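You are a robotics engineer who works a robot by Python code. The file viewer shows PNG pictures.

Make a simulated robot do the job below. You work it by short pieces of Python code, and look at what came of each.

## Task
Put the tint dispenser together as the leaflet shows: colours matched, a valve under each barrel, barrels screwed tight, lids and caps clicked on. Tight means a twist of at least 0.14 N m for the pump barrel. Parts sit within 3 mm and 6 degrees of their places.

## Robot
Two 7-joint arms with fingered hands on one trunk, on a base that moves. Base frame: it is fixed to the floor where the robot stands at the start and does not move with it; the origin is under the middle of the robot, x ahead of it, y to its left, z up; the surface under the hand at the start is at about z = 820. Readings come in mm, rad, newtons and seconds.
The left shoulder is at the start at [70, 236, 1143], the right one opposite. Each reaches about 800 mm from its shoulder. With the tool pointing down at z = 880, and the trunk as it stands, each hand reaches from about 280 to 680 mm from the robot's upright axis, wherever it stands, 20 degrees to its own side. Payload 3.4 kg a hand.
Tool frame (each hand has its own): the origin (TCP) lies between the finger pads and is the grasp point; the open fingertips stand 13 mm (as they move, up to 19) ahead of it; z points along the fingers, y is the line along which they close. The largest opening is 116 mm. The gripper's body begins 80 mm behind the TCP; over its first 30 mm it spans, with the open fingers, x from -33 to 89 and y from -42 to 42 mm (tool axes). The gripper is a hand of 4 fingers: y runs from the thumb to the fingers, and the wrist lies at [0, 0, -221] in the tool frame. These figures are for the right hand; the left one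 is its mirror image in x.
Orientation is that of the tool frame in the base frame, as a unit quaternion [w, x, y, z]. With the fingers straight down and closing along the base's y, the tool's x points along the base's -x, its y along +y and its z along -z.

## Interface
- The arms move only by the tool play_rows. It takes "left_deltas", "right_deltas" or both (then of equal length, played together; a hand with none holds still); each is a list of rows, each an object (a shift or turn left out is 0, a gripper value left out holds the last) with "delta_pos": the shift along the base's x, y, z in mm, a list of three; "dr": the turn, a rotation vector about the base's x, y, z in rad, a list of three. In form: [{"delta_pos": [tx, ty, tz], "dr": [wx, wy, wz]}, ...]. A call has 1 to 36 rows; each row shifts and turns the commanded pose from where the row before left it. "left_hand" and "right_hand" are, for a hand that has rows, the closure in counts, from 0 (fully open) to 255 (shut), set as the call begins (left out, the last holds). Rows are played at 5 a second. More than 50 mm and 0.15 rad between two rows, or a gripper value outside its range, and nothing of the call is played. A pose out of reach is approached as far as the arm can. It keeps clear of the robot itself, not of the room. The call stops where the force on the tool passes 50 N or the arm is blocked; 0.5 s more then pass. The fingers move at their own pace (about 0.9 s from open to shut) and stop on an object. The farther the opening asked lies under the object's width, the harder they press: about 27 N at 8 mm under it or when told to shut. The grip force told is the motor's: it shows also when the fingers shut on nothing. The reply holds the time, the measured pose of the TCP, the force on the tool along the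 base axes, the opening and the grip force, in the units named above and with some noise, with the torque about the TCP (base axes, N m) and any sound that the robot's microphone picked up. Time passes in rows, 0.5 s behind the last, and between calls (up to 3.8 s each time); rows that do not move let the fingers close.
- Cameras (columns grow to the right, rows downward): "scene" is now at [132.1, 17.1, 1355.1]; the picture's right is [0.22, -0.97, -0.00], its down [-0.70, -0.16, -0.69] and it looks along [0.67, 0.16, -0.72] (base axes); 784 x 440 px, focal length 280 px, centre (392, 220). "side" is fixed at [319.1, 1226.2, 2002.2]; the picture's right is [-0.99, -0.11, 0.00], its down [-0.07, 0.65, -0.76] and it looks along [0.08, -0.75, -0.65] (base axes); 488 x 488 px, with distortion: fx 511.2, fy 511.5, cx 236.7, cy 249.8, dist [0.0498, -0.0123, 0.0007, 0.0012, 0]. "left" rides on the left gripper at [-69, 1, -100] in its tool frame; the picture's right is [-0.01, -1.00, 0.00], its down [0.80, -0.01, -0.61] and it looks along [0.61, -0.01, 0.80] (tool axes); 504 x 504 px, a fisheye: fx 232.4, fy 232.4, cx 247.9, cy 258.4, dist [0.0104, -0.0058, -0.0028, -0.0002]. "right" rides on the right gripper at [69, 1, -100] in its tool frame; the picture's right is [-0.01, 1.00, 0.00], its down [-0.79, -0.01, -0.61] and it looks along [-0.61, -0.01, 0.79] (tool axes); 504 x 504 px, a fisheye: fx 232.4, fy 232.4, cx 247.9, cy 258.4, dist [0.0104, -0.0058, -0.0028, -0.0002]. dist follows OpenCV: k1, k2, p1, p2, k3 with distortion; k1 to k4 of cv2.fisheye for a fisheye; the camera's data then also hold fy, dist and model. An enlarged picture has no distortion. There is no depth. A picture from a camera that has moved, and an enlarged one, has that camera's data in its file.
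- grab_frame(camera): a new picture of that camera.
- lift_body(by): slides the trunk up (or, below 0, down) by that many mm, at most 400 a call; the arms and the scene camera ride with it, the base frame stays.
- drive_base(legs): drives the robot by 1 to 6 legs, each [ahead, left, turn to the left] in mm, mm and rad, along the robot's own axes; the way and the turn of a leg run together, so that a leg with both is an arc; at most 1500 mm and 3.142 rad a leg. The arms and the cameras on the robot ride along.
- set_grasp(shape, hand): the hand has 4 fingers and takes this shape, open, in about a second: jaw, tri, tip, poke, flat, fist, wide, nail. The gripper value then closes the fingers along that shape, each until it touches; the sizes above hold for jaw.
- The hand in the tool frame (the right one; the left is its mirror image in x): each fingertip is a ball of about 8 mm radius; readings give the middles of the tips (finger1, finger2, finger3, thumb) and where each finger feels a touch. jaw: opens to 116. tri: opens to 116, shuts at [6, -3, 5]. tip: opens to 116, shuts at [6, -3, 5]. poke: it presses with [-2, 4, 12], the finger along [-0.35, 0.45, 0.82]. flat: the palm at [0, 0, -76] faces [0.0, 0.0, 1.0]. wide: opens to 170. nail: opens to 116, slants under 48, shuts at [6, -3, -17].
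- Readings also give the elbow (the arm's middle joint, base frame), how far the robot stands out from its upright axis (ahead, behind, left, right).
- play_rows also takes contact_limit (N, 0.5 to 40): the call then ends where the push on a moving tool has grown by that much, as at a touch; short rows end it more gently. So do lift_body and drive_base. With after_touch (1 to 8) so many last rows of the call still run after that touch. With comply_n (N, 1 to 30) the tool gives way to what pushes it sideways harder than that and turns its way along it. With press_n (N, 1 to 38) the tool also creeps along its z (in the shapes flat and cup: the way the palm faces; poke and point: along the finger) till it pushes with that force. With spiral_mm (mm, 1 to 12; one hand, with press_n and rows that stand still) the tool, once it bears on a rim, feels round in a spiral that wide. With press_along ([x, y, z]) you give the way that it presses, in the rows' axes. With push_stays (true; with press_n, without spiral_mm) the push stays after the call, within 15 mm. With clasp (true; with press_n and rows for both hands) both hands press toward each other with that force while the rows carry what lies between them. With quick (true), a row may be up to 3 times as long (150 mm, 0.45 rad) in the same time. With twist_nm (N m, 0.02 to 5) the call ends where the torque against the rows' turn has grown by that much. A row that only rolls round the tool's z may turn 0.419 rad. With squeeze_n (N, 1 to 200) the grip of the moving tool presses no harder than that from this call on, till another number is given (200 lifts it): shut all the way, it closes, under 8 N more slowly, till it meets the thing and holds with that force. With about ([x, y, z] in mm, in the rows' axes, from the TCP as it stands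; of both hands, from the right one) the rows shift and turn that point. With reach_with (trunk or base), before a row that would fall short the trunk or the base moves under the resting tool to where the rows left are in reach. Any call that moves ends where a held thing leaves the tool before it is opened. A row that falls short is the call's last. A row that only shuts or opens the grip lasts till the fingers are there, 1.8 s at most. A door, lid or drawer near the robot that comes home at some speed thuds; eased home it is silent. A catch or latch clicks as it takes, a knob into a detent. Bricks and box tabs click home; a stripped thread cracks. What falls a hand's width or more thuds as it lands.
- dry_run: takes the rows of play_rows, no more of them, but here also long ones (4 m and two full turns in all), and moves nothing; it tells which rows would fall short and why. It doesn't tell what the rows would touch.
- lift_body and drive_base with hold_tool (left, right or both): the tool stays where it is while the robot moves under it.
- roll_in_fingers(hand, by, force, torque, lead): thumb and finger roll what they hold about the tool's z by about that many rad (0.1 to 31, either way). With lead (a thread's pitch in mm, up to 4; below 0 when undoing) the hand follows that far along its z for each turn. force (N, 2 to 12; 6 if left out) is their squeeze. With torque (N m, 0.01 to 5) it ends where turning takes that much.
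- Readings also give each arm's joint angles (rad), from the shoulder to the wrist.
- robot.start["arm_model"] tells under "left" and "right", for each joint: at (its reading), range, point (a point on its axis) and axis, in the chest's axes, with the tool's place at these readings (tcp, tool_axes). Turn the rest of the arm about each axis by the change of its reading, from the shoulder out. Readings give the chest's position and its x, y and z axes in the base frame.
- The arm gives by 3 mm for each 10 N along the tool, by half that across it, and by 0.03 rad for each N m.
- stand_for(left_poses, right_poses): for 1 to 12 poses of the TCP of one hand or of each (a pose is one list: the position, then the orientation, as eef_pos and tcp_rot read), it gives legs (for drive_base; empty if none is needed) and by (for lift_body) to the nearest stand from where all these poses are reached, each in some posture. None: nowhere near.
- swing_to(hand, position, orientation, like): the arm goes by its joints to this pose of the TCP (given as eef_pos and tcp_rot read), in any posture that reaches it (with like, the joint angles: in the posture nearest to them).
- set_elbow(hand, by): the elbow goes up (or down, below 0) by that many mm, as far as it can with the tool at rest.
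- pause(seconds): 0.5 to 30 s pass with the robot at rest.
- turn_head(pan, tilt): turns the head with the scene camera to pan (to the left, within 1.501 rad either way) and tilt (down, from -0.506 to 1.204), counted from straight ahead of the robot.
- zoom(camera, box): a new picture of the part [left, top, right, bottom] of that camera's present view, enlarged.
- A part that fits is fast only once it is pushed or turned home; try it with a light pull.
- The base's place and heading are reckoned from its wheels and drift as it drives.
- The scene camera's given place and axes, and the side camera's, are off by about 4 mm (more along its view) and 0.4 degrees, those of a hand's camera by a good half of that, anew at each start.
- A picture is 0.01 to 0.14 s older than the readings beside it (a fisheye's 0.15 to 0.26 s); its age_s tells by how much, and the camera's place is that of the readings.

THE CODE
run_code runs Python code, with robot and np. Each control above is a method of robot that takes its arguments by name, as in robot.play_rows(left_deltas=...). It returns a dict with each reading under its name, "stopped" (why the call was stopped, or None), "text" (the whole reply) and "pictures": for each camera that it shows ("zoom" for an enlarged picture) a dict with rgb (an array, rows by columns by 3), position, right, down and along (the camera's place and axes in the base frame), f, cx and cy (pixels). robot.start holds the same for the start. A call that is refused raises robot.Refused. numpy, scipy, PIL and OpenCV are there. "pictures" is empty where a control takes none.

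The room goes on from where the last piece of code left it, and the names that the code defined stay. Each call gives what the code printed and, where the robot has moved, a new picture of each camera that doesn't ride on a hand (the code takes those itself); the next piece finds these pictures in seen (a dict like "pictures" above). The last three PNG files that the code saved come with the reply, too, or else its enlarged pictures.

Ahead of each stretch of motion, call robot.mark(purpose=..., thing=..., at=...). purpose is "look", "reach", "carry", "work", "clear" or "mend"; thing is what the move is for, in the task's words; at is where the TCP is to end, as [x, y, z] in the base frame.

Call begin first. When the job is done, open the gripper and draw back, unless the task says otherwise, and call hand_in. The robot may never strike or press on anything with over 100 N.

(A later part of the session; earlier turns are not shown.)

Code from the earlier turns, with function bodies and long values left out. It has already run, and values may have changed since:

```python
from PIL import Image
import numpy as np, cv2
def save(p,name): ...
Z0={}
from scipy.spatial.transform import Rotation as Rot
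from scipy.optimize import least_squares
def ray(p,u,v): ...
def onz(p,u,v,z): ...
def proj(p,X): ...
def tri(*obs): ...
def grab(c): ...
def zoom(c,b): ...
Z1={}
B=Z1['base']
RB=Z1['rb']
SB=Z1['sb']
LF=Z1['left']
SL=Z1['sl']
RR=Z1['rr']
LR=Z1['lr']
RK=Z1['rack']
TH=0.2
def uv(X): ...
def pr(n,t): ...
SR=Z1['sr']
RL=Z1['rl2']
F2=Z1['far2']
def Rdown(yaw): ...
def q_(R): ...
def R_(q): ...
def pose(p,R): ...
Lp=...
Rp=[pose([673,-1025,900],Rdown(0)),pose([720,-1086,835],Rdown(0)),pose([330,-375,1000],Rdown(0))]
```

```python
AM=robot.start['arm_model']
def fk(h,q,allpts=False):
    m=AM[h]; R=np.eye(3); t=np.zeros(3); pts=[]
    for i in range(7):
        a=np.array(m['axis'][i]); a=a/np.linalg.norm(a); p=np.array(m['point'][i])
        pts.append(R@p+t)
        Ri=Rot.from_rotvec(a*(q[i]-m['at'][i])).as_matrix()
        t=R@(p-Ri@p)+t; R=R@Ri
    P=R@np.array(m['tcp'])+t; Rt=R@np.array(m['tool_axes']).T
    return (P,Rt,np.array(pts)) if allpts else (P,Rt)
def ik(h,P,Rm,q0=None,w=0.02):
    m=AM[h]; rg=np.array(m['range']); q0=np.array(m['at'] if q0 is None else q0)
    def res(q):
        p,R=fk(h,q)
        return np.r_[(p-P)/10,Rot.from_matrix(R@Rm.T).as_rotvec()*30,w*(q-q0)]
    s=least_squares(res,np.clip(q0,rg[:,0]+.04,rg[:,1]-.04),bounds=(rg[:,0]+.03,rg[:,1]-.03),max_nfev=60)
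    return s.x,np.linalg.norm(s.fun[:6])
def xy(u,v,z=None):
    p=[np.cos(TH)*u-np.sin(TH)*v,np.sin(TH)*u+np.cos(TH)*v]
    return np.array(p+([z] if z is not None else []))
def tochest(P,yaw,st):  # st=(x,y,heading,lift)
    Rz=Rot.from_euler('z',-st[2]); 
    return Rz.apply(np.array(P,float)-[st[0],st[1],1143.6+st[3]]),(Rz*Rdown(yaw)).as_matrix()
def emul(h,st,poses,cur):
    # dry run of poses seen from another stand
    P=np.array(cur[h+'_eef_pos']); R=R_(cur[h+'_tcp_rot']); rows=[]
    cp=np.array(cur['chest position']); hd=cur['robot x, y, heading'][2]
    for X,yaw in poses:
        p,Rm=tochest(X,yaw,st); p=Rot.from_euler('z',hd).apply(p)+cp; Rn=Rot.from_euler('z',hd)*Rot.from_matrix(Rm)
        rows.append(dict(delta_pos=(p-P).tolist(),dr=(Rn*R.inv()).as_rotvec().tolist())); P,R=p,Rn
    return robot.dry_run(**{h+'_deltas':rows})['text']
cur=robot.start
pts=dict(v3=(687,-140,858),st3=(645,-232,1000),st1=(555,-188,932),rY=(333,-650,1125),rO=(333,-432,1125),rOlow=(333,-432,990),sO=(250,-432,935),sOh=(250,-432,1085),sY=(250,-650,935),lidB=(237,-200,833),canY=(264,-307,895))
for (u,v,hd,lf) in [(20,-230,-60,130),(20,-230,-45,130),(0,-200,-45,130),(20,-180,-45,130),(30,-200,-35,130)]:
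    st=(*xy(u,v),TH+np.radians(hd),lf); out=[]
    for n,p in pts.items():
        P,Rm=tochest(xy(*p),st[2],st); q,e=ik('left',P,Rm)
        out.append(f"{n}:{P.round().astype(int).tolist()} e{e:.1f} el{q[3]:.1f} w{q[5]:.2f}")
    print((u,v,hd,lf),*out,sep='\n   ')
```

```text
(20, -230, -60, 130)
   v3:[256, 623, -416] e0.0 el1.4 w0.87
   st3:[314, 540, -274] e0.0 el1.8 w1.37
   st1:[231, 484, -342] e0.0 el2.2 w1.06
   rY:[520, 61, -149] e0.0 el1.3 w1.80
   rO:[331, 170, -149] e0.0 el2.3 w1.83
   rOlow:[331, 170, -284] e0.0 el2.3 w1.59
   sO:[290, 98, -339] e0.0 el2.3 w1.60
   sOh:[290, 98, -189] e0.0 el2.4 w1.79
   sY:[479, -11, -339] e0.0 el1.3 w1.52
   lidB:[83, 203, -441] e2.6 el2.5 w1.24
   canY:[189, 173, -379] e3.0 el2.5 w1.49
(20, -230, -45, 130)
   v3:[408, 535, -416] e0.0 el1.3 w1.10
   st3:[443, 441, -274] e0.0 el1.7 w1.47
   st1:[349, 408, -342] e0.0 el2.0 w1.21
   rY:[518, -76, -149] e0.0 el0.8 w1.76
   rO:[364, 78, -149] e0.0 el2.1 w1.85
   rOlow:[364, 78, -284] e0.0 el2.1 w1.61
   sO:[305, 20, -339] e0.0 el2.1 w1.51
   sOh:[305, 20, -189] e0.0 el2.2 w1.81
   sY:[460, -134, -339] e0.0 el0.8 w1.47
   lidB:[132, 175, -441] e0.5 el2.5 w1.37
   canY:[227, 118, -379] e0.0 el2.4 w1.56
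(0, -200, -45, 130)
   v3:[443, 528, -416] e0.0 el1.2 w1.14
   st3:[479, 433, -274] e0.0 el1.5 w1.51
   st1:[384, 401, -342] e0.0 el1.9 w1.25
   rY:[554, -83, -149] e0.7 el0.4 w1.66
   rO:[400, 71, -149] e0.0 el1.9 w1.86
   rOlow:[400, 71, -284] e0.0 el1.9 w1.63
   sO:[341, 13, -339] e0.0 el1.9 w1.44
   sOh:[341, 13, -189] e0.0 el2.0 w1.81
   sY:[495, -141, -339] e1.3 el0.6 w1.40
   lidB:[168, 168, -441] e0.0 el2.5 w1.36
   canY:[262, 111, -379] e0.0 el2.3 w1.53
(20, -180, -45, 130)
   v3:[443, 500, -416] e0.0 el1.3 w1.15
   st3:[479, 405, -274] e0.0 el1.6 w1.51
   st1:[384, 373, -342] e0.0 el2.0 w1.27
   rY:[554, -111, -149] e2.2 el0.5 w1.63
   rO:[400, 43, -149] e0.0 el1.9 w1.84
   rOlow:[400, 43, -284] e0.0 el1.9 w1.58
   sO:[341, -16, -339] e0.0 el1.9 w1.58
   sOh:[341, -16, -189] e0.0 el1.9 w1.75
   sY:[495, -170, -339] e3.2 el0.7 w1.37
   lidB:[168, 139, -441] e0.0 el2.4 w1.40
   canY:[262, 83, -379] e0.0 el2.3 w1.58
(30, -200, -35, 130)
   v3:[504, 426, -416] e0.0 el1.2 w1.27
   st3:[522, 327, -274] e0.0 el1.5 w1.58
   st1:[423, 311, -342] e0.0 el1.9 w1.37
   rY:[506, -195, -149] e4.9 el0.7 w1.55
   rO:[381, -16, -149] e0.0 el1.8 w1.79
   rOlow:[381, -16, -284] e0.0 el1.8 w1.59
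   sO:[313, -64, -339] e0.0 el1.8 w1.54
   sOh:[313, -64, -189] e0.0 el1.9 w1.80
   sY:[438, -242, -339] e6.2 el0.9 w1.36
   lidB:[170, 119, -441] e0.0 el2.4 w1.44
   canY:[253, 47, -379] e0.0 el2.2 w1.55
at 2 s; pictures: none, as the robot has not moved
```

```python
cur=robot.start
def stn(u,v,hd,lf): return (*xy(u,v),TH+np.radians(hd),lf)
stB=stn(-40,-650,0,130)
y=TH
print(emul('left',stB,[(xy(353,-296,1000),y),(xy(353,-296,890),y),(xy(333,-432,1030),y),(xy(333,-432,985),y),(xy(264,-307,890),y),(xy(333,-650,1030),y),(xy(333,-650,985),y),(xy(237,-200,830),y),(xy(333,-541,1070),y),(xy(333,-650,1070),y)],cur))
print(emul('right',stB,[(xy(458,-1127,1000),y),(xy(458,-1127,890),y),(xy(333,-541,1030),y),(xy(333,-541,985),y),(xy(271,-1126,830),y),(xy(333,-432,1070),y),(xy(490,-1194,830),y),(xy(237,-1186,890),y),(xy(250,-432,1040),y),(xy(250,-432,985),y),(xy(250,-541,985),y),(xy(250,-650,985),y)],cur))
for A in [(20,-230,-55,130),(10,-220,-50,130),(20,-220,-60,130)]:
    stA=stn(*A); y=stA[2]
    print(A,emul('left',stA,[(xy(687,-140,1000),y),(xy(687,-140,855),y),(xy(555,-188,930),y),(xy(555,-188,1120),y),(xy(333,-432,1125),y),(xy(333,-432,1020),y),(xy(333,-650,1125),y),(xy(333,-650,1020),y),(xy(250,-432,1090),y),(xy(250,-432,935),y),(xy(250,-541,935),y),(xy(250,-650,935),y)],cur))
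```

```text
every row is in reach
left fingertips at the last pose, as now bent (base frame): [[393.0, 65.0, 935.0], [355.0, 65.0, 935.0], [354.0, -67.0, 935.0], [392.0, -67.0, 935.0]]
Traceback (most recent call last):
  File "code13", line 7, in <module>
    print(emul('right',stB,[(xy(458,-1127,1000),y),(xy(458,-1127,890),y),(xy(333,-541,1030),y),(xy(333,-541,985),y),(xy(271,-1126,830),y),(xy(333,-432,1070),y),(xy(490,-1194,830),y),(xy(237,-1186,890),y),(xy(250,-432,1040),y),(xy(250,-432,985),y),(xy(250,-541,985),y),(xy(250,-650,985),y)],cur))
          ~~~~^^^^^^^^^^^^^^^^^^^^^^^^^^^^^^^^^^^^^^^^^^^^^^^^^^^^^^^^^^^^^^^^^^^^^^^^^^^^^^^^^^^^^^^^^^^^^^^^^^^^^^^^^^^^^^^^^^^^^^^^^^^^^^^^^^^^^^^^^^^^^^^^^^^^^^^^^^^^^^^^^^^^^^^^^^^^^^^^^^^^^^^^^^^^^^^^^^^^^^^^^^^^^^^^^^^^^^^^^^^^^^^^^^^^^^^^^^^^^^^^^^^^^^^^^^^^^^^^^^^^^^^^^^^^^^^^^^^^^^^^
  File "code12", line 32, in emul
    return robot.dry_run(**{h+'_deltas':rows})['text']
           ~~~~~~~~~~~~~^^^^^^^^^^^^^^^^^^^^^^
Refused: row 9 goes too far
at 2 s; pictures: scene, side
```

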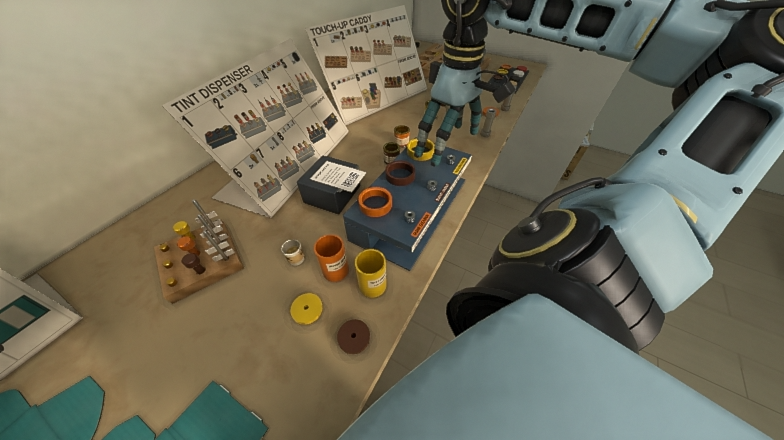

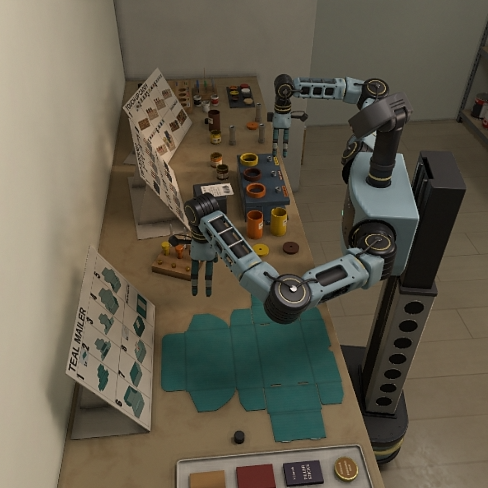

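```python
y=TH
print(emul('right',stB,[(xy(458,-1127,1000),y),(xy(458,-1127,890),y),(xy(333,-541,1030),y),(xy(333,-541,985),y),(xy(271,-1126,830),y),(xy(333,-432,1070),y)],cur))
print(emul('right',stB,[(xy(490,-1194,830),y),(xy(237,-1186,890),y),(xy(250,-432,1040),y),(xy(250,-432,985),y),(xy(250,-541,985),y),(xy(250,-650,985),y)],cur))
for A in [(20,-230,-55,130),(10,-220,-50,130),(20,-220,-60,130)]:
    stA=stn(*A); y=stA[2]
    print(A,emul('left',stA,[(xy(687,-140,1000),y),(xy(687,-140,855),y),(xy(555,-188,930),y),(xy(555,-188,1120),y),(xy(333,-432,1125),y),(xy(333,-432,1020),y),(xy(333,-650,1125),y),(xy(333,-650,1020),y),(xy(250,-432,1090),y),(xy(250,-432,935),y),(xy(250,-541,935),y),(xy(250,-650,935),y)],cur))
```

```text
right hand would fall short: row 6 (row 6: the arm would meet the robot's body; short by 44.0 mm and 0.0 rad; no clear posture reaches the last pose from here; it does with the base 71.0 mm ahead and 71.0 to the left; it does with the tool turned by [0.192, 0.192, 0.0] rad about the base axes; with reach_with the robot looks for a place from which the rows are in reach)
right fingertips at the last pose, as now bent (base frame): [[357.0, 283.0, 936.0], [395.0, 283.0, 936.0], [394.0, 151.0, 936.0], [356.0, 151.0, 936.0]]
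right hand would fall short: row 1, 3, 4, 5, 6 (row 1: the arm is stretched; short by 19.0 mm and 0.0 rad; another posture of the arm reaches the last pose; with reach_with the robot looks for a place from which the rows are in reach)
right fingertips at the last pose, as now bent (base frame): [[273.0, 65.0, 851.0], [311.0, 65.0, 851.0], [310.0, -67.0, 851.0], [272.0, -67.0, 851.0]]
(20, -230, -55, 130) every row is in reach
left fingertips at the last pose, as now bent (base frame): [[495.0, 12.0, 800.0], [457.0, 12.0, 800.0], [457.0, -119.0, 800.0], [495.0, -120.0, 800.0]]
(10, -220, -50, 130) every row is in reach
left fingertips at the last pose, as now bent (base frame): [[503.0, -28.0, 800.0], [465.0, -28.0, 800.0], [465.0, -160.0, 800.0], [503.0, -160.0, 800.0]]
(20, -220, -60, 130) every row is in reach
left fingertips at the last pose, as now bent (base frame): [[507.0, 49.0, 800.0], [469.0, 49.0, 800.0], [469.0, -83.0, 800.0], [507.0, -83.0, 800.0]]
at 2 s; pictures: scene, side
```

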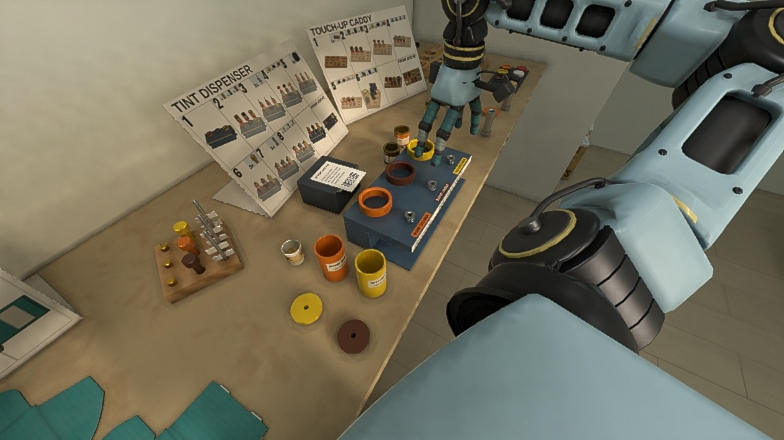

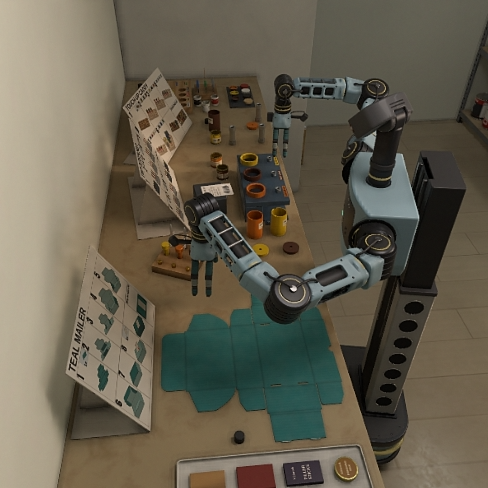

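```python
for Bc in [(-50,-620,10,130),(-40,-620,15,130),(-60,-580,5,130),(-30,-640,20,130)]:
    st=stn(*Bc); y=st[2]; print('==',Bc)
    print(emul('right',st,[(xy(458,-1127,1000),y),(xy(458,-1127,890),y),(xy(333,-541,1030),y),(xy(333,-541,985),y),(xy(271,-1126,830),y),(xy(333,-432,1070),y),(xy(333,-432,1000),y)],cur).split('\n')[0][:200])
    print(emul('right',st,[(xy(237,-1186,890),y),(xy(250,-650,1040),y),(xy(250,-541,1040),y),(xy(250,-432,1040),y),(xy(250,-432,985),y),(xy(250,-541,985),y),(xy(250,-650,985),y),(xy(490,-1194,830),y)],cur).split('\n')[0][:200])
    print(emul('left',st,[(xy(353,-296,1000),y),(xy(353,-296,890),y),(xy(333,-432,1030),y),(xy(333,-432,985),y),(xy(264,-307,890),y),(xy(333,-650,1030),y),(xy(333,-650,985),y),(xy(237,-200,830),y),(xy(333,-541,1070),y),(xy(333,-650,1070),y)],cur).split('\n')[0][:200])
```

```text
== (-50, -620, 10, 130)
every row is in reach
right hand would fall short: row 2, 3, 4, 5, 6, 7, 8 (row 2: joint 4 at its end (1 is at the shoulder); short by 312.0 mm and 0.0 rad; the last pose is in reach with the trunk moved by -100.0 mm; with
every row is in reach
== (-40, -620, 15, 130)
every row is in reach
right hand would fall short: row 2, 3, 4, 5, 6, 7, 8 (row 2: joint 4 at its end (1 is at the shoulder); short by 337.0 mm and 0.0 rad; the last pose is in reach with the trunk moved by -50.0 mm; with 
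every row is in reach
== (-60, -580, 5, 130)
every row is in reach
right hand would fall short: row 2, 3, 4, 5, 6, 7, 8 (row 2: joint 4 at its end (1 is at the shoulder); short by 221.0 mm and 0.0 rad; no clear posture reaches the last pose from here; it does with th
every row is in reach
== (-30, -640, 20, 130)
right hand would fall short: row 6 (row 6: joint 4 at its end (1 is at the shoulder); short by 500.0 mm and 0.0 rad; another posture of the arm reaches the last pose; with reach_with the robot looks f
right hand would fall short: row 2, 3, 4, 5, 6, 7, 8 (row 2: joint 4 at its end (1 is at the shoulder); short by 368.0 mm and 0.0 rad; another posture of the arm reaches the last pose; with reach_with
every row is in reach
at 2 s; pictures: scene, side
```

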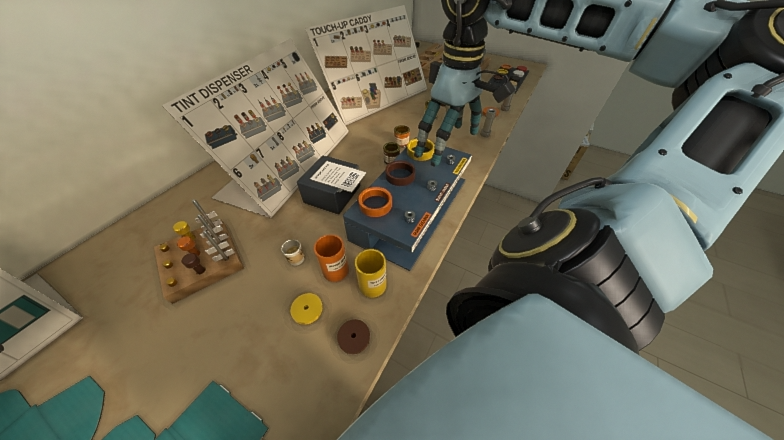

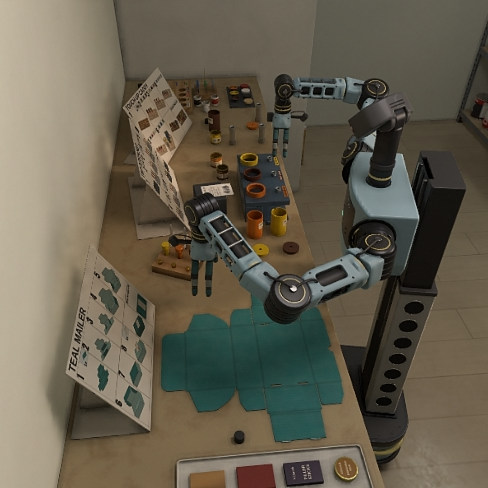

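```python
LOG=[]
def upd(r):
    global cur
    cur=r; LOG.append(r); return r
def show(r,h=None):
    hs=[h] if h else ['left','right']
    print('t',r['t'],'stopped:',r['stopped'],'base',r['robot x, y, heading'],'chest',r['chest position'])
    for h in hs:
        R=R_(r[h+'_tcp_rot']); z=R.apply([0,0,1]); yv=R.apply([0,1,0])
        print(' ',h,r[h+'_eef_pos'],'yaw %.3f'%np.arctan2(-yv[0],yv[1]),'z',z.round(3),'F',r[h+'_wrist_force'],'T',r[h+'_wrist_torque'],'open',r[h+'_opening'],'grip',r[h+'_finger_force'],'q',r[h+'_joint angles'],'elb',r[h+'_elbow'])
    known=('t:','left_eef','left_tcp','left_wrist','left_opening','left_finger_force','left_shape','left_fingertips','left_joint','left_elbow','right_eef','right_tcp','right_wrist','right_opening','right_finger_force','right_shape','right_fingertips','right_joint','right_elbow','trunk travel','robot x','stands out','chest ','head pan')
    for l in r['text'].split('\n'):
        if not l.startswith(known): print('  >>',l)
def leg_to(st,frm=None):
    x,y,h=cur['robot x, y, heading'] if frm is None else frm[:3]
    D=Rot.from_euler('z',-h).apply([st[0]-x,st[1]-y,0])[:2]; t=st[2]-h
    if abs(t)<1e-3: a=D
    else:
        V=np.array([[np.sin(t),-(1-np.cos(t))],[1-np.cos(t),np.sin(t)]])/t; a=np.linalg.solve(V,D)
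    return [float(a[0]),float(a[1]),float(t)]
stB=stn(-50,-620,10,130)
robot.mark(purpose='reach',thing='orange canister',at=[464,-223,1160])
upd(robot.lift_body(by=130)); show(cur)
leg=leg_to(stB); print(stB,leg)
upd(robot.drive_base(legs=[leg])); show(cur)
upd(robot.turn_head(pan=0.0,tilt=1.1))
```

```text
t 3.9 stopped: None base [0.6, -4.5, -0.004] chest [2.3, -0.5, 1273.9]
  left [507.5, 223.9, 1158.1] yaw -0.000 z [-0.002  0.002 -1.   ] F [0.2, 0.4, 0.1] T [0.02, 0.02, 0.01] open 115.8 grip 0.0 q [1.538, 0.773, -1.194, 1.576, -1.595, 1.925, -0.775] elb [286.3, 409.8, 1276.8]
  right [330.3, -479.2, 1175.5] yaw -0.000 z [-0.002  0.    -1.   ] F [0.3, -0.5, 0.8] T [-0.01, 0.04, 0.0] open 116.0 grip 0.1 q [0.67, 2.009, -0.52, 1.936, -1.183, 1.627, 1.696] elb [22.2, -489.3, 1370.2]
(np.float64(74.17165620087587), np.float64(-617.5747448013229), np.float64(0.37453292519943293), 130) [-40.86444112508852, -619.829786798284, 0.37853292519943293]
t 7.8 stopped: None base [79.9, -613.5, 0.392] chest [81.7, -609.7, 1273.1]
  left [463.2, -208.5, 1159.7] yaw 0.390 z [-0.002 -0.    -1.   ] F [-0.1, -0.2, -0.1] T [-0.02, 0.01, 0.01] open 115.8 grip 0.0 q [1.539, 0.773, -1.192, 1.576, -1.593, 1.927, -0.777] elb [188.5, -125.1, 1277.1]
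  right [568.1, -925.3, 1175.8] yaw 0.390 z [-0.002 -0.    -1.   ] F [-0.1, -0.5, -0.4] T [0.0, 0.0, 0.04] open 116.0 grip 0.0 q [0.67, 2.009, -0.518, 1.936, -1.182, 1.628, 1.698] elb [289.3, -1054.8, 1368.8]
at 9 s; pictures: scene, side
```

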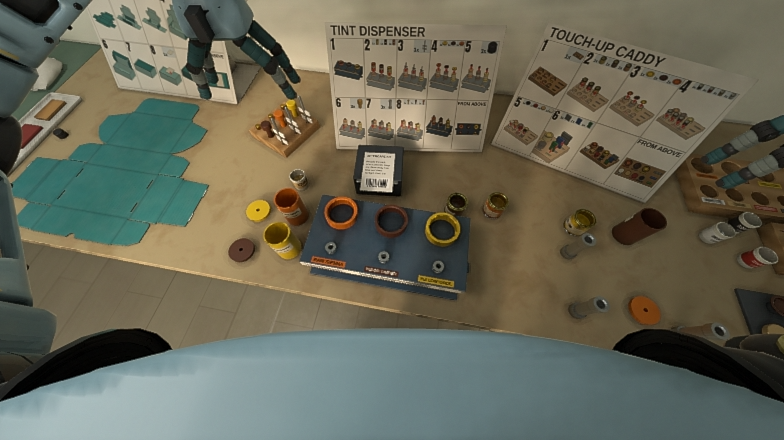

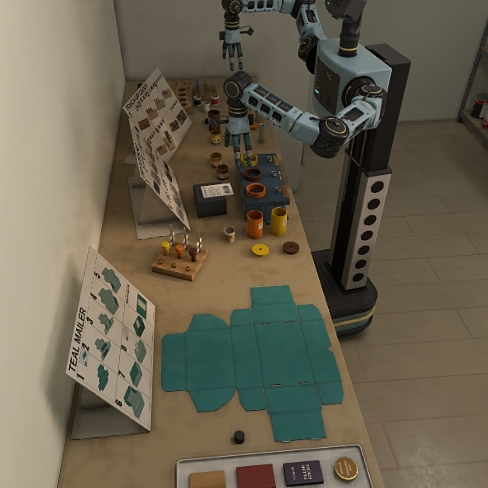

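```python
from scipy.ndimage import map_coordinates, gaussian_filter
from PIL import ImageDraw
PICS={}
def look(cam,X,half,name=None,stand=None):
    """zoom on the 3D point X, half-width in mm"""
    p=grab(cam); X=np.array(X,float)
    d=X-p['position']; d/=np.linalg.norm(d); a=np.cross(d,p['down']); a/=np.linalg.norm(a); b=np.cross(d,a)
    uvp=proj(p,[X+half*(np.cos(t)*a+np.sin(t)*b) for t in np.linspace(0,6.28,12)])
    H,W=p['rgb'].shape[:2]
    box=[max(0,uvp[:,0].min()),max(0,uvp[:,1].min()),min(W,uvp[:,0].max()),min(H,uvp[:,1].max())]
    z=zoom(cam,box); z['cam']=cam; z['stand']=STAND if stand is None else stand
    if cam in('left','right'): z['tcp']=(np.array(cur[cam+'_eef_pos']),R_(cur[cam+'_tcp_rot']))
    if name: PICS[name]=z
    return z
def circ(c,r,n=72,R=None):
    t=np.linspace(0,2*np.pi,n,endpoint=False); P=np.stack([r*np.cos(t),r*np.sin(t),0*t],1)
    if R is not None: P=R.apply(P)
    return np.array(c,float)+P
def edgeprof(img,P,N,w,step=0.5):
    s=np.arange(-w-1,w+1.01,step); xs=P[:,0,None]+N[:,0,None]*s; ys=P[:,1,None]+N[:,1,None]*s
    pr_=np.stack([map_coordinates(img[...,k],[ys,xs],order=1,mode='nearest') for k in range(3)],-1)
    g=np.linalg.norm(pr_[:,4:]-pr_[:,:-4],axis=-1)
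    return s[2:-2],g
def prep(p):
    if 'sm' not in p:
        p['sm']=gaussian_filter(np.log(p['rgb'].astype(float)+25),[1.0,1.0,0])
    return p['sm']
def normals(p,c,r,n):
    P=proj(p,circ(c,r,n)); T=np.roll(P,-1,0)-np.roll(P,1,0); N=np.stack([T[:,1],-T[:,0]],1); N/=np.linalg.norm(N,axis=1)[:,None]
    C=proj(p,c)[0]; N*=np.sign(((P-C)*N).sum(1))[:,None]; return P,N
def fitcircle(p,c,r,search=4.0,dr=0.08,n=90,mask=None):
    """c nominal centre in the picture's own frame; returns centre, radius, rms, inlier share"""
    img=prep(p); c=np.array(c,float); H,W=img.shape[:2]
    P,N=normals(p,c,r,n)
    J=np.stack([((proj(p,circ(c+[1,0,0],r,n))-P)*N).sum(1),((proj(p,circ(c+[0,1,0],r,n))-P)*N).sum(1),((proj(p,circ(c,r+1,n))-P)*N).sum(1)],1)
    ppm=np.abs(J[:,2]).max()
    if search>0:
        gx=np.stack([np.gradient(img[...,k],axis=1) for k in range(3)],-1); gy=np.stack([np.gradient(img[...,k],axis=0) for k in range(3)],-1)
        st=max(1.0/ppm,search/22); g=np.arange(-search,search+1e-6,st); rs=np.arange(-dr*r,dr*r+1e-6,st) if dr*r>st else np.array([0.])
        Px=proj(p,circ(c+[1,0,0],r,n))-P; Py=proj(p,circ(c+[0,1,0],r,n))-P; Pr=proj(p,circ(c,r+1,n))-P
        best=(-1,None); GX,GY=np.meshgrid(g,g); GX=GX.ravel(); GY=GY.ravel()
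        for d in rs:
            Q=P[None]+GX[:,None,None]*Px+GY[:,None,None]*Py+d*Pr
            ix=np.clip(np.rint(Q[...,0]).astype(int),0,W-1); iy=np.clip(np.rint(Q[...,1]).astype(int),0,H-1)
            e=np.linalg.norm(gx[iy,ix]*N[None,:,0,None]+gy[iy,ix]*N[None,:,1,None],axis=-1)
            sc=np.sqrt(np.minimum(e,0.15)).mean(1); k=sc.argmax()
            if sc[k]>best[0]: best=(sc[k],GX[k],GY[k],d)
        c=c+[best[1],best[2],0]; r=r+best[3]
    for w in (3,2.5,2):
        P,N=normals(p,c,r,n); s,g=edgeprof(img,P,N,w); k=g.argmax(1); ok=(k>0)&(k<len(s)-1)&(g.max(1)>0.025)&(P[:,0]>2)&(P[:,0]<W-3)&(P[:,1]>2)&(P[:,1]<H-3)
        if mask is not None: ok&=mask(P)
        kk=np.clip(k,1,len(s)-2); i=np.arange(n); a,b,cc=g[i,kk-1],g[i,kk],g[i,kk+1]
        off=s[kk]+0.5*0.5*(a-cc)/np.minimum(a-2*b+cc,-1e-9)
        if ok.sum()<8: return c,r,9,0
        wt=ok.astype(float)
        for _ in range(5):
            x=np.linalg.lstsq(J*wt[:,None],off*wt,rcond=None)[0]; e=off-J@x; wt=ok/np.sqrt(1+(e/0.6)**2)
        c=c+[x[0],x[1],0]; r=r+x[2]
    return c,r,float(np.sqrt(np.mean(e[ok]**2))),float((ok&(np.abs(e)<1)).mean())
def overlay(p,circles=(),points=()):
    im=Image.fromarray(p['rgb']).copy(); d=ImageDraw.Draw(im)
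    for c,r in circles:
        for x,y in proj(p,circ(c,r,36)): d.ellipse([x-.7,y-.7,x+.7,y+.7],fill=(0,255,255))
        x,y=proj(p,c)[0]; d.line([x-3,y,x+3,y],fill=(0,255,255)); d.line([x,y-3,x,y+3],fill=(0,255,255))
    for X in points:
        x,y=proj(p,X)[0]; d.line([x-4,y,x+4,y],fill=(255,0,255)); d.line([x,y-4,x,y+4],fill=(255,0,255))
    return im
def sheet(ims,name,cols=2):
    ims=[Image.fromarray(i['rgb']) if isinstance(i,dict) else i for i in ims]
    w=max(i.width for i in ims); h=max(i.height for i in ims); rows=(len(ims)+cols-1)//cols
    S=Image.new('RGB',(w*min(cols,len(ims)),h*rows))
    for k,i in enumerate(ims): S.paste(i,((k%cols)*w,(k//cols)*h))
    S.save(name)
STAND=1
a=look('scene',xy(290,-440,925),75,'s1_dO'); b=look('scene',xy(290,-541,925),75,'s1_dB'); c=look('scene',xy(290,-645,925),75,'s1_dY'); d=look('scene',xy(300,-260,870),110,'s1_left')
sheet([a,b,c,d],'a.png')
a=look('left',xy(305,-300,900),90,'l1_cans'); b=look('left',xy(290,-200,835),95,'l1_lids'); c=look('left',xy(290,-450,925),90,'l1_dO'); d=grab('left')
sheet([a,b,c,d],'b.png')
a=look('right',xy(470,-1150,870),90,'r1_can'); b=look('right',xy(260,-1090,870),130,'r1_bars'); c=look('right',xy(290,-600,925),110,'r1_dY'); d=grab('right')
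sheet([a,b,c,d],'c.png')
```

```text
at 9 s; pictures: a.png, b.png, c.png
```

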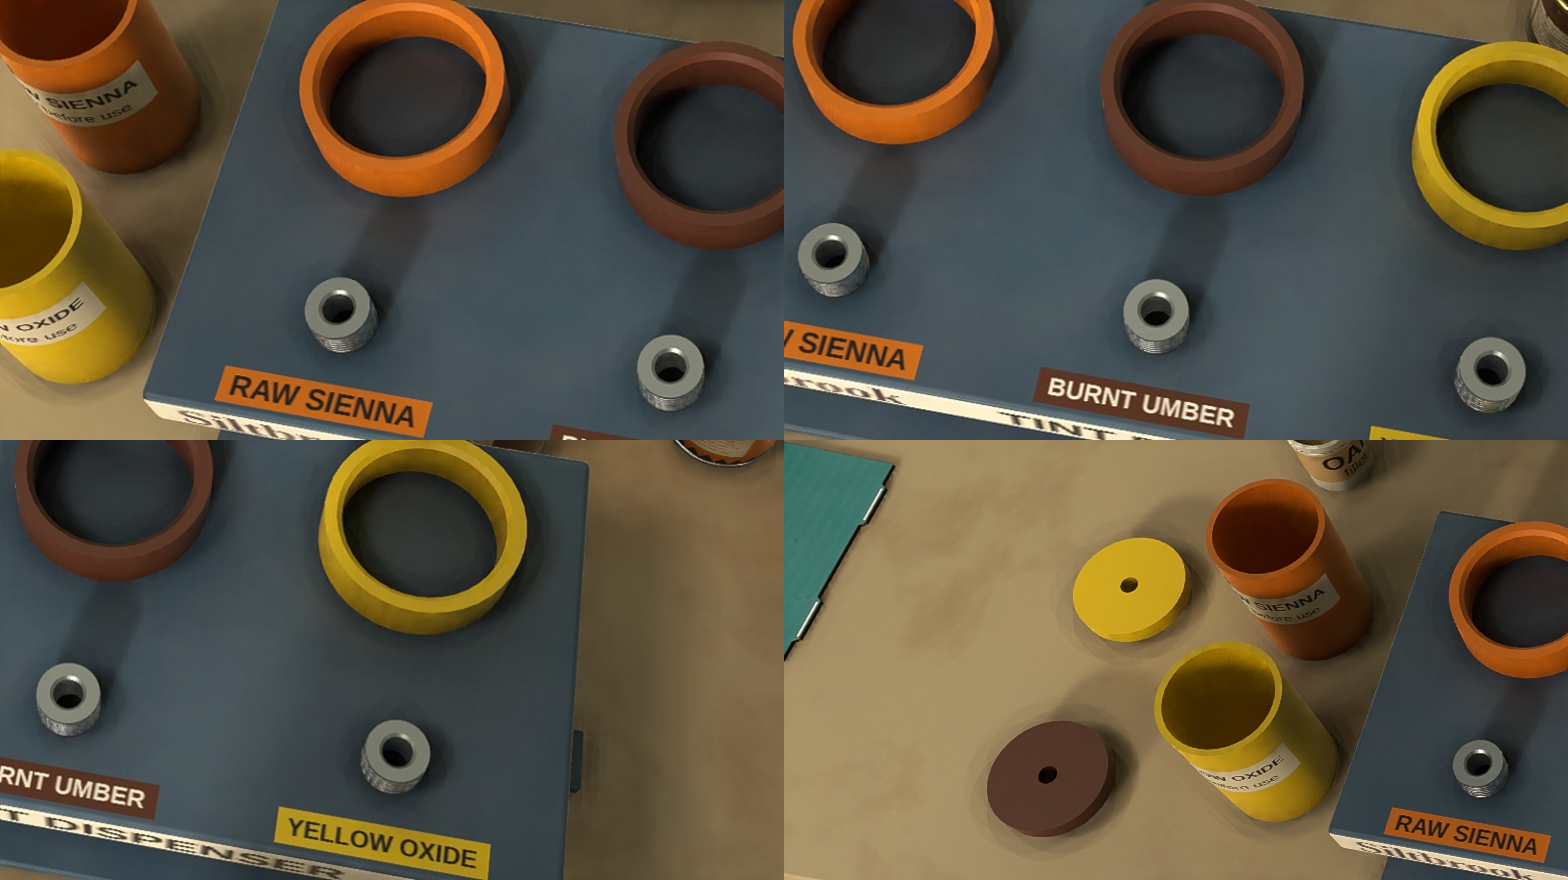

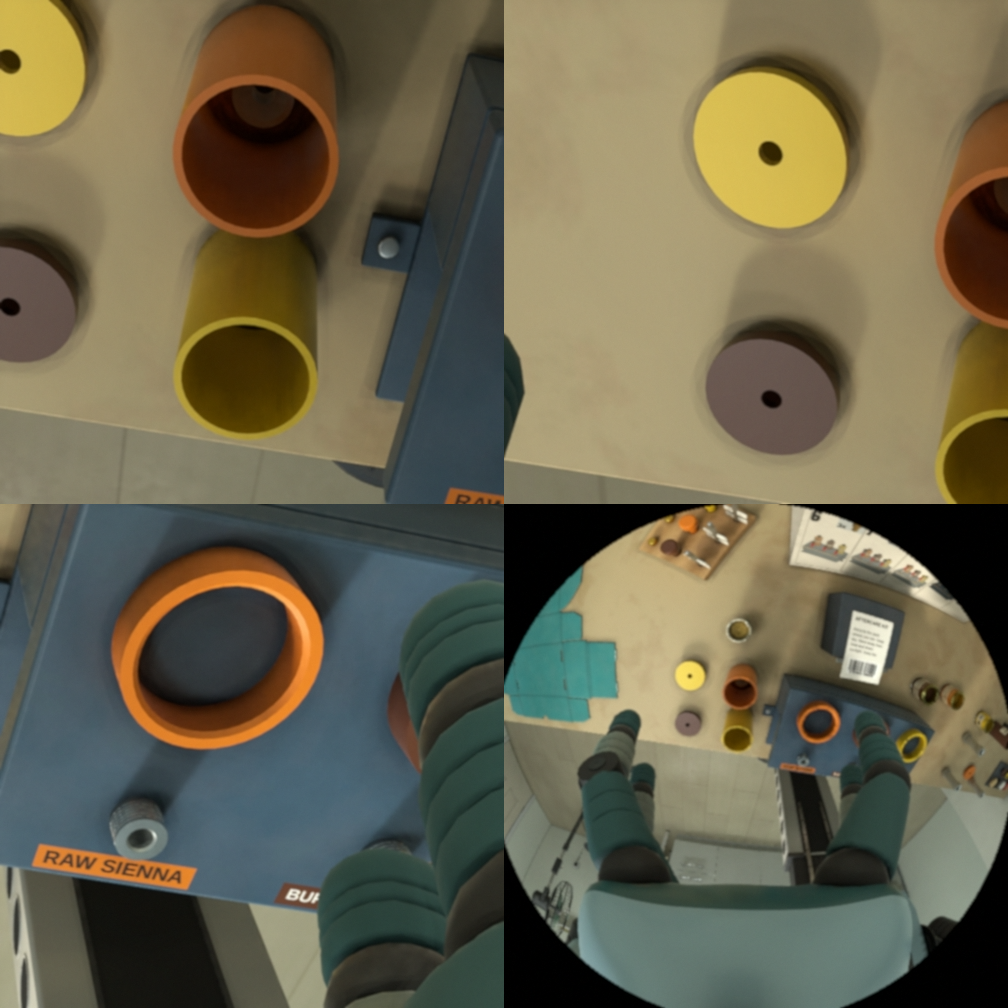

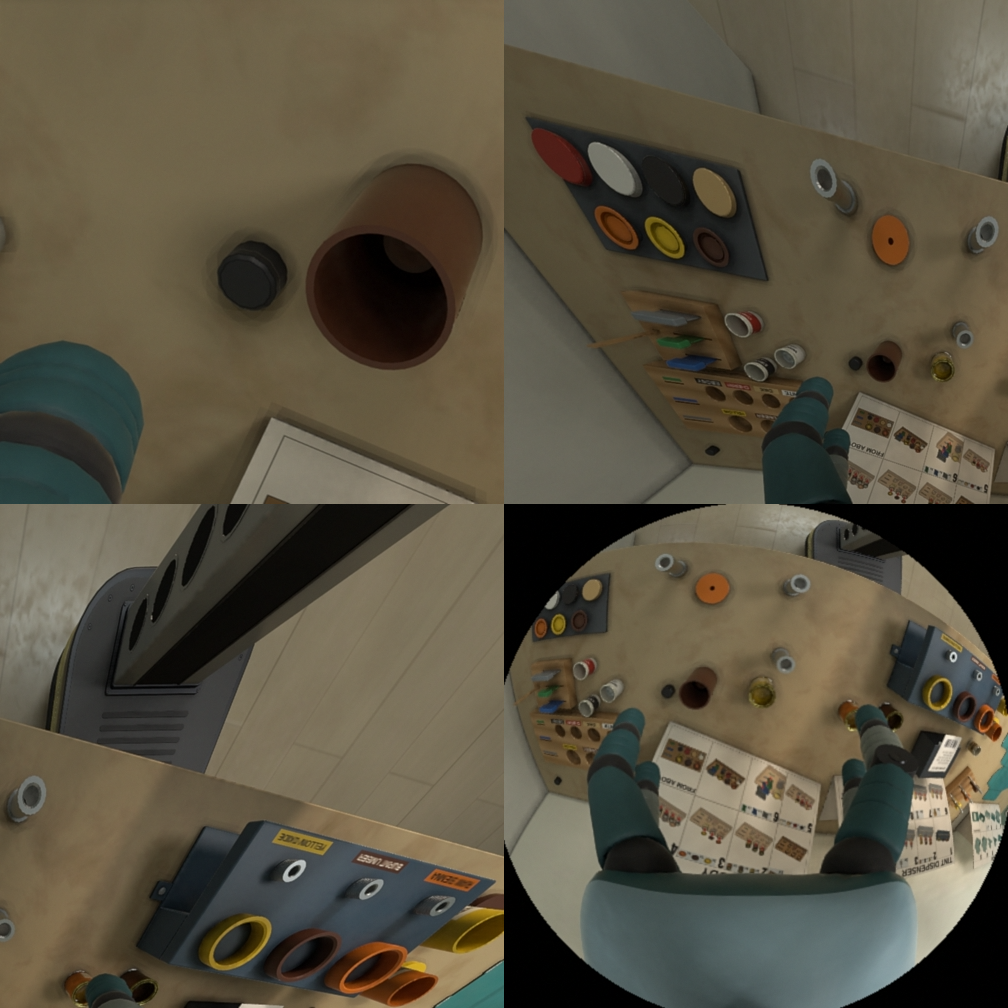

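```python
for n,c in dict(base='scene',left='scene',rack='scene',far2='scene',rb='right',rr='right',rl2='right',lr='left',sb='side',sl='side',sr='side',cap3='scene').items():
    Z1[n]['cam']=c; Z1[n]['stand']=0; PICS['z1_'+n]=Z1[n]
for n in Z0: Z0[n]['cam']='scene'; Z0[n]['stand']=0; PICS['z0_'+n]=Z0[n]
a=look('scene',xy(620,-165,880),90,'s1_rack'); b=look('scene',xy(430,-1070,870),110,'s1_canB'); c=look('scene',xy(250,-1090,870),100,'s1_bars'); d=look('scene',xy(295,-541,925),105,'s1_d')
sheet([a,b,c,d],'a.png')
a=look('left',xy(600,-165,880),80,'l1_rack'); b=look('side',xy(620,-165,880),110,'sd_rack'); c=zoom('right',[140,40,320,180]); c.update(cam='right',stand=1); PICS['r1_bars']=c
d=zoom('right',[415,135,485,235]); d.update(cam='right',stand=1); PICS['r1_dY']=d
sheet([a,b,c,d],'b.png')
```

```text
at 9 s; pictures: a.png, b.png
```

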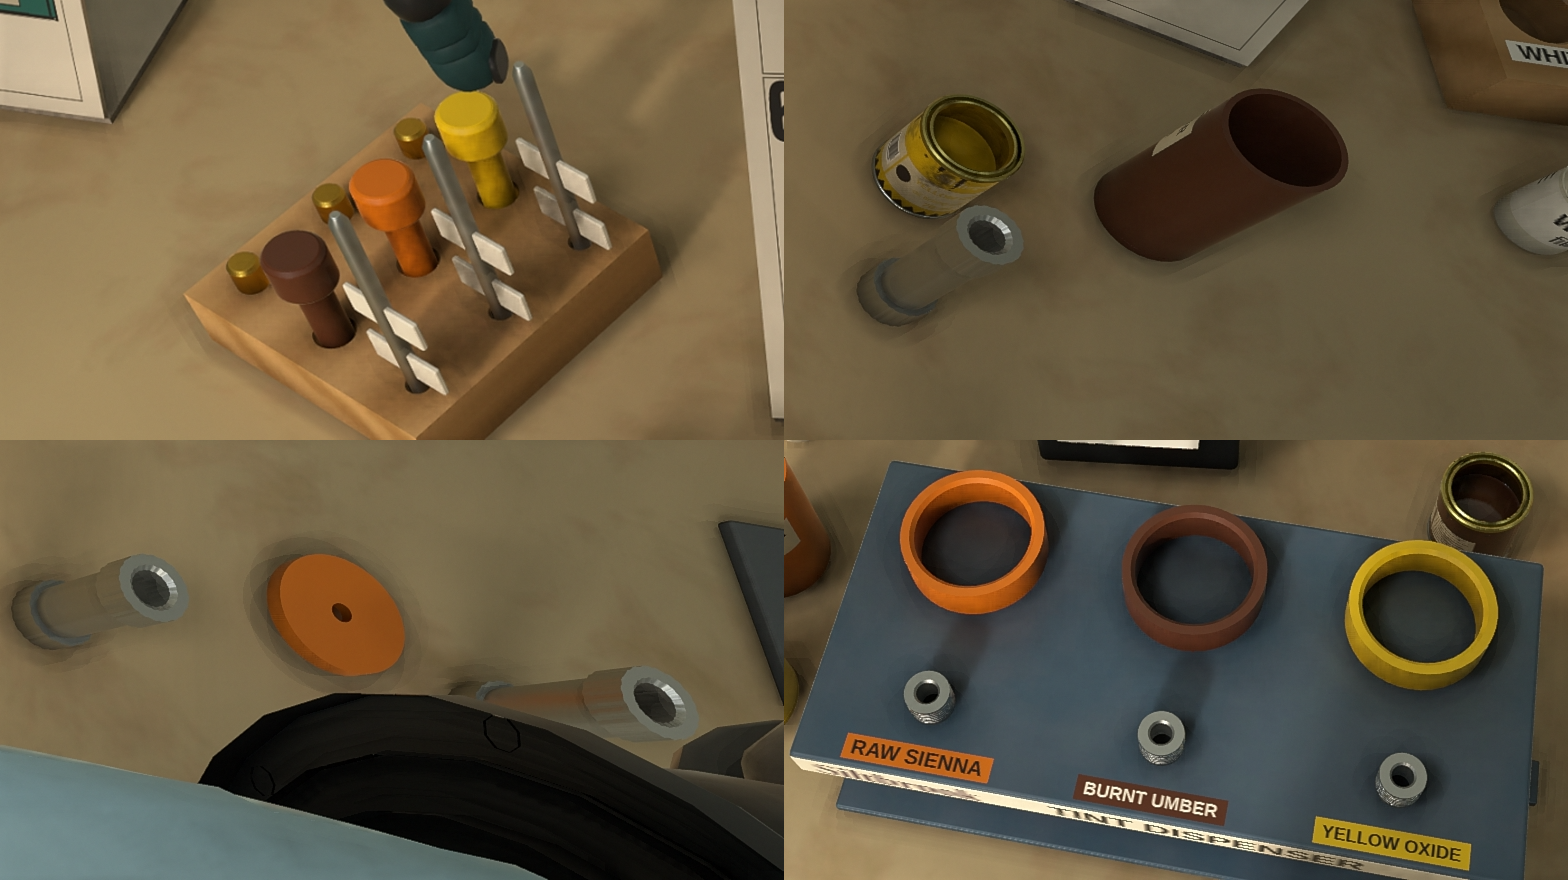

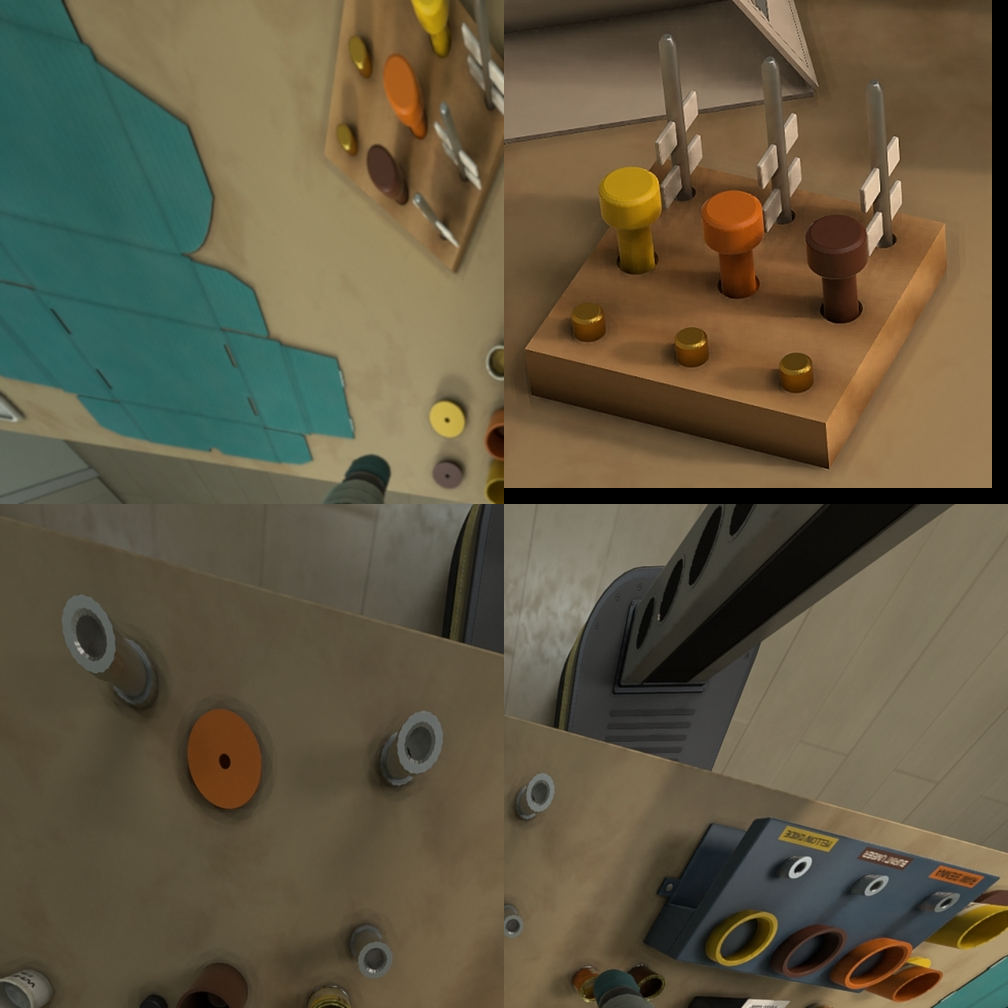

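```python
KIND=lambda f: ''.join(ch for ch in f.split('_')[0] if ch.islower())
ZK=dict(ring=930.,sp=930.,can=908.,lid=836.,bar=900.,v=858.,pl=894.,st=942.,cap=840.)
RK_=dict(ring=34.,sp=11.3,can=27.5,lid=28.,bar=14.)
OBS={}   # (pic,feat)->(u,v,sigma_mm,radius/dist or None)
def click(pic,**kw):
    for f,(u,v) in kw.items(): OBS[(pic,f)]=[u,v,0.6,None]
click('z1_base',spO=(392,247),spB=(458,156),spY=(512,81),ringO=(290,202),ringB=(363,118))
click('z1_rb',spO=(374,193),spB=(209,229),spY=(62,260),ringB=(230,322),ringY=(106,345))
click('z1_sb',spO=(315,284),spB=(289,191),spY=(264,103),ringO=(183,287),ringB=(162,193),ringY=(143,104))
click('z1_left',canO=(342,65),canY=(472,116),lidY=(270,259),lidB=(419,347))
click('z1_sl',canO=(138,138),canY=(282,119),lidY=(169,340),lidB=(351,326))
click('z1_rr',canO=(236,454),canY=(257,376),lidY=(275,411),lidB=(317,317))
click('z0_left') 
click('z1_rack',v1=(287,335),v2=(272,268),v3=(260,208),plB=(354,253),plO=(336,190),plY=(320,134),st1=(409,152),st2=(388,93),st3=(370,38))
click('z0_rack',v1=(231,227),v2=(261,170),v3=(289,117),plB=(329,215),plO=(357,156),plY=(382,101),st1=(450,179),st2=(473,116),st3=(494,59))
click('z1_lr',v1=(183,343),v2=(254,236),v3=(352,86),plB=(293,360),plO=(391,246),st1=(458,386))
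click('z1_sr',bar1=(397,219),bar2=(221,230),bar3=(377,98),canB=(112,144),lidO=(342,217))
click('z1_rl2',bar1=(214,179),bar2=(380,296),canB=(322,361))
click('z1_far2',bar1=(402,208))
click('s1_d',ringO=(188,88),ringB=(410,129),ringY=(638,168),spO=(143,251),spB=(378,293),spY=(618,335))
click('s1_dO',spO=(338,305),spB=(670,364)); click('s1_dB',spO=(47,251),spB=(372,307),spY=(708,366)); click('s1_dY',spB=(68,252),spY=(397,309))
click('s1_left',canO=(482,87),canY=(435,262),lidY=(345,145),lidB=(263,335))
click('l1_cans',canO=(256,158),canY=(246,381)); click('l1_lids',lidY=(266,153),lidB=(267,399)); click('l1_dO',ringO=(222,163),spO=(142,333))
click('r1_can',canB=(381,300),cap2=(247,279))
click('r1_bars',bar3=(90,131),bar1=(420,240),bar2=(373,456),lidO=(224,257))
click('r1_dY',spY=(296,363),spB=(373,381),ringY=(240,437))
click('s1_rack',v1=(243,264),v2=(328,195),v3=(409,129),plB=(294,254),plO=(380,182),plY=(466,114),st1=(335,214),st2=(429,137),st3=(519,65))
click('s1_canB',bar2=(206,235),canB=(504,137)); click('s1_bars',bar1=(153,147),lidO=(342,172),bar3=(659,263))
click('sd_rack',v1=(292,361),v2=(188,336),v3=(84,312),plB=(333,234),plO=(229,210),plY=(126,186),st1=(372,83),st2=(266,60),st3=(163,36))
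def refine(keys=None):
    for (pn,f),o in OBS.items():
        if keys is not None and (pn,f) not in keys: continue
        k=KIND(f)
        if k not in RK_ or o[3] is not None: continue
        p=PICS[pn]; c0=onz(p,o[0],o[1],ZK[k])
        c,r,rms,inl=fitcircle(p,c0,RK_[k],search=1.5,dr=0.06)
        u,v=proj(p,c)[0]
        print(pn,f,'shift',(c-c0)[:2].round(1),'r %.2f rms %.2f inl %.2f'%(r,rms,inl))
        if inl>0.55: OBS[(pn,f)]=[u,v,0.25,r/np.linalg.norm(c-p['position'])]
refine()
```

```text
z1_base spO shift [0.2 0.2] r 10.67 rms 0.54 inl 0.82
z1_base spB shift [ 0.7 -1. ] r 10.68 rms 0.54 inl 0.74
z1_base spY shift [ 0.7 -1.8] r 10.72 rms 0.61 inl 0.70
z1_base ringO shift [ 1.9 -1.4] r 35.87 rms 0.23 inl 0.79
z1_base ringB shift [ 1.8 -2.3] r 35.67 rms 0.40 inl 0.74
z1_rb spO shift [1.7 0.8] r 10.26 rms 0.31 inl 0.98
z1_rb spB shift [ 0.8 -0.2] r 10.40 rms 0.43 inl 0.93
z1_rb spY shift [ 0.7 -0.8] r 10.42 rms 0.48 inl 0.87
z1_rb ringB shift [-0. -1.] r 35.83 rms 0.94 inl 0.32
z1_rb ringY shift [-0.6  0.4] r 30.88 rms 0.70 inl 0.44
z1_sb spO shift [-0.1  1.1] r 10.50 rms 0.19 inl 0.96
z1_sb spB shift [ 0.2 -1. ] r 10.48 rms 0.24 inl 0.92
z1_sb spY shift [-0.4 -0.3] r 10.50 rms 0.35 inl 0.76
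z1_sb ringO shift [ 0.  -1.2] r 35.42 rms 0.30 inl 0.86
z1_sb ringB shift [ 0.2 -2.7] r 35.27 rms 0.21 inl 0.91
z1_sb ringY shift [ 0.1 -1.2] r 35.40 rms 0.30 inl 0.83
z1_left canO shift [0.2 0.9] r 25.43 rms 0.16 inl 0.97
z1_left canY shift [ 0.9 -0.1] r 25.41 rms 0.15 inl 1.00
z1_left lidY shift [0.4 0. ] r 29.48 rms 0.34 inl 0.88
z1_left lidB shift [0.4 0.1] r 29.35 rms 0.29 inl 0.92
z1_sl canO shift [ 1.7 -2.5] r 26.77 rms 0.72 inl 0.70
z1_sl canY shift [ 0.7 -0.4] r 25.19 rms 0.18 inl 0.99
z1_sl lidY shift [ 0.3 -0.1] r 29.05 rms 0.40 inl 0.76
z1_sl lidB shift [ 0.3 -0.2] r 29.23 rms 0.22 inl 0.96
z1_rr canO shift [2.7 0.4] r 24.58 rms 0.28 inl 1.00
z1_rr canY shift [3. 2.] r 26.10 rms 0.74 inl 0.56
z1_rr lidY shift [-0.4 -2.5] r 28.58 rms 0.43 inl 0.89
z1_rr lidB shift [ 0.2 -1.2] r 28.53 rms 0.23 inl 0.92
z1_sr bar1 shift [-0.1 -2.1] r 15.13 rms 0.27 inl 0.70
z1_sr bar2 shift [-0.1 -0.8] r 14.94 rms 0.23 inl 0.64
z1_sr bar3 shift [ 2.8 -1.5] r 12.26 rms 0.74 inl 0.60
z1_sr canB shift [ 1.7 -2.3] r 26.35 rms 0.50 inl 0.88
z1_sr lidO shift [0.4 0.5] r 29.26 rms 0.20 inl 0.94
z1_rl2 bar1 shift [-1.7  1.3] r 15.39 rms 0.31 inl 0.82
z1_rl2 bar2 shift [-0.8 -1. ] r 15.37 rms 0.33 inl 0.77
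z1_rl2 canB shift [ 3.5 -7.1] r 24.99 rms 0.20 inl 1.00
z1_far2 bar1 shift [-0.8 -0.8] r 15.48 rms 0.31 inl 0.92
s1_d ringO shift [-1.6 -0.6] r 35.60 rms 0.29 inl 0.92
s1_d ringB shift [0.8 0.3] r 35.47 rms 0.25 inl 0.91
s1_d ringY shift [1.8 0.1] r 35.56 rms 0.27 inl 0.97
s1_d spO shift [-0.3  0.3] r 10.62 rms 0.52 inl 0.83
s1_d spB shift [0.1 0.7] r 10.60 rms 0.40 inl 0.94
s1_d spY shift [ 0.3 -0.3] r 10.57 rms 0.34 inl 0.94
s1_dO spO shift [-0.7  0.1] r 10.57 rms 0.42 inl 0.89
s1_dO spB shift [-0.4 -0.1] r 10.57 rms 0.46 inl 0.89
s1_dB spO shift [-0.5  0.3] r 10.57 rms 0.40 inl 0.88
s1_dB spB shift [-0.7 -0.1] r 10.57 rms 0.39 inl 0.88
s1_dB spY shift [-0.6 -0.3] r 10.53 rms 0.40 inl 0.87
s1_dY spB shift [-0.1  0.1] r 10.57 rms 0.42 inl 0.89
s1_dY spY shift [-0.3 -0.3] r 10.55 rms 0.40 inl 0.94
s1_left canO shift [-0.5  0.4] r 25.26 rms 0.16 inl 1.00
s1_left canY shift [1.9 1.7] r 28.32 rms 0.19 inl 0.98
s1_left lidY shift [0.3 0.1] r 29.31 rms 0.23 inl 0.93
s1_left lidB shift [0.3 0. ] r 29.32 rms 0.26 inl 0.97
l1_cans canO shift [-0.5 -0.1] r 28.09 rms 0.22 inl 0.98
l1_cans canY shift [0.3 0.4] r 27.94 rms 0.25 inl 0.96
l1_lids lidY shift [ 0.  -0.1] r 28.98 rms 0.15 inl 1.00
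l1_lids lidB shift [ 0.3 -0. ] r 28.85 rms 0.26 inl 0.94
l1_dO ringO shift [0.6 1. ] r 34.95 rms 0.29 inl 0.93
l1_dO spO shift [-1.5 -0.4] r 10.35 rms 0.50 inl 0.83
r1_can canB shift [ 0.1 -0.1] r 27.93 rms 0.17 inl 1.00
r1_bars bar3 shift [ 0.2 -0.8] r 15.04 rms 0.27 inl 1.00
r1_bars bar1 shift [-0.3 -0.6] r 14.97 rms 0.22 inl 1.00
r1_bars bar2 shift [-0.6  1.4] r 14.95 rms 0.16 inl 1.00
r1_bars lidO shift [0.  0.3] r 28.93 rms 0.16 inl 1.00
r1_dY spY shift [ 0.3 -0.1] r 10.46 rms 0.15 inl 1.00
r1_dY spB shift [ 0.7 -0.6] r 10.33 rms 0.19 inl 0.94
r1_dY ringY shift [-1.1  0.8] r 34.83 rms 0.21 inl 0.99
s1_canB bar2 shift [0.4 0.3] r 15.21 rms 0.29 inl 1.00
s1_canB canB shift [-1.5  0.1] r 26.74 rms 0.77 inl 0.61
s1_bars bar1 shift [ 0.1 -0.1] r 15.15 rms 0.35 inl 0.97
s1_bars lidO shift [-0.3  0.4] r 29.21 rms 0.17 inl 0.94
s1_bars bar3 shift [ 0.6 -0.2] r 15.13 rms 0.37 inl 0.99
at 9 s; pictures: none, as the robot has not moved
```

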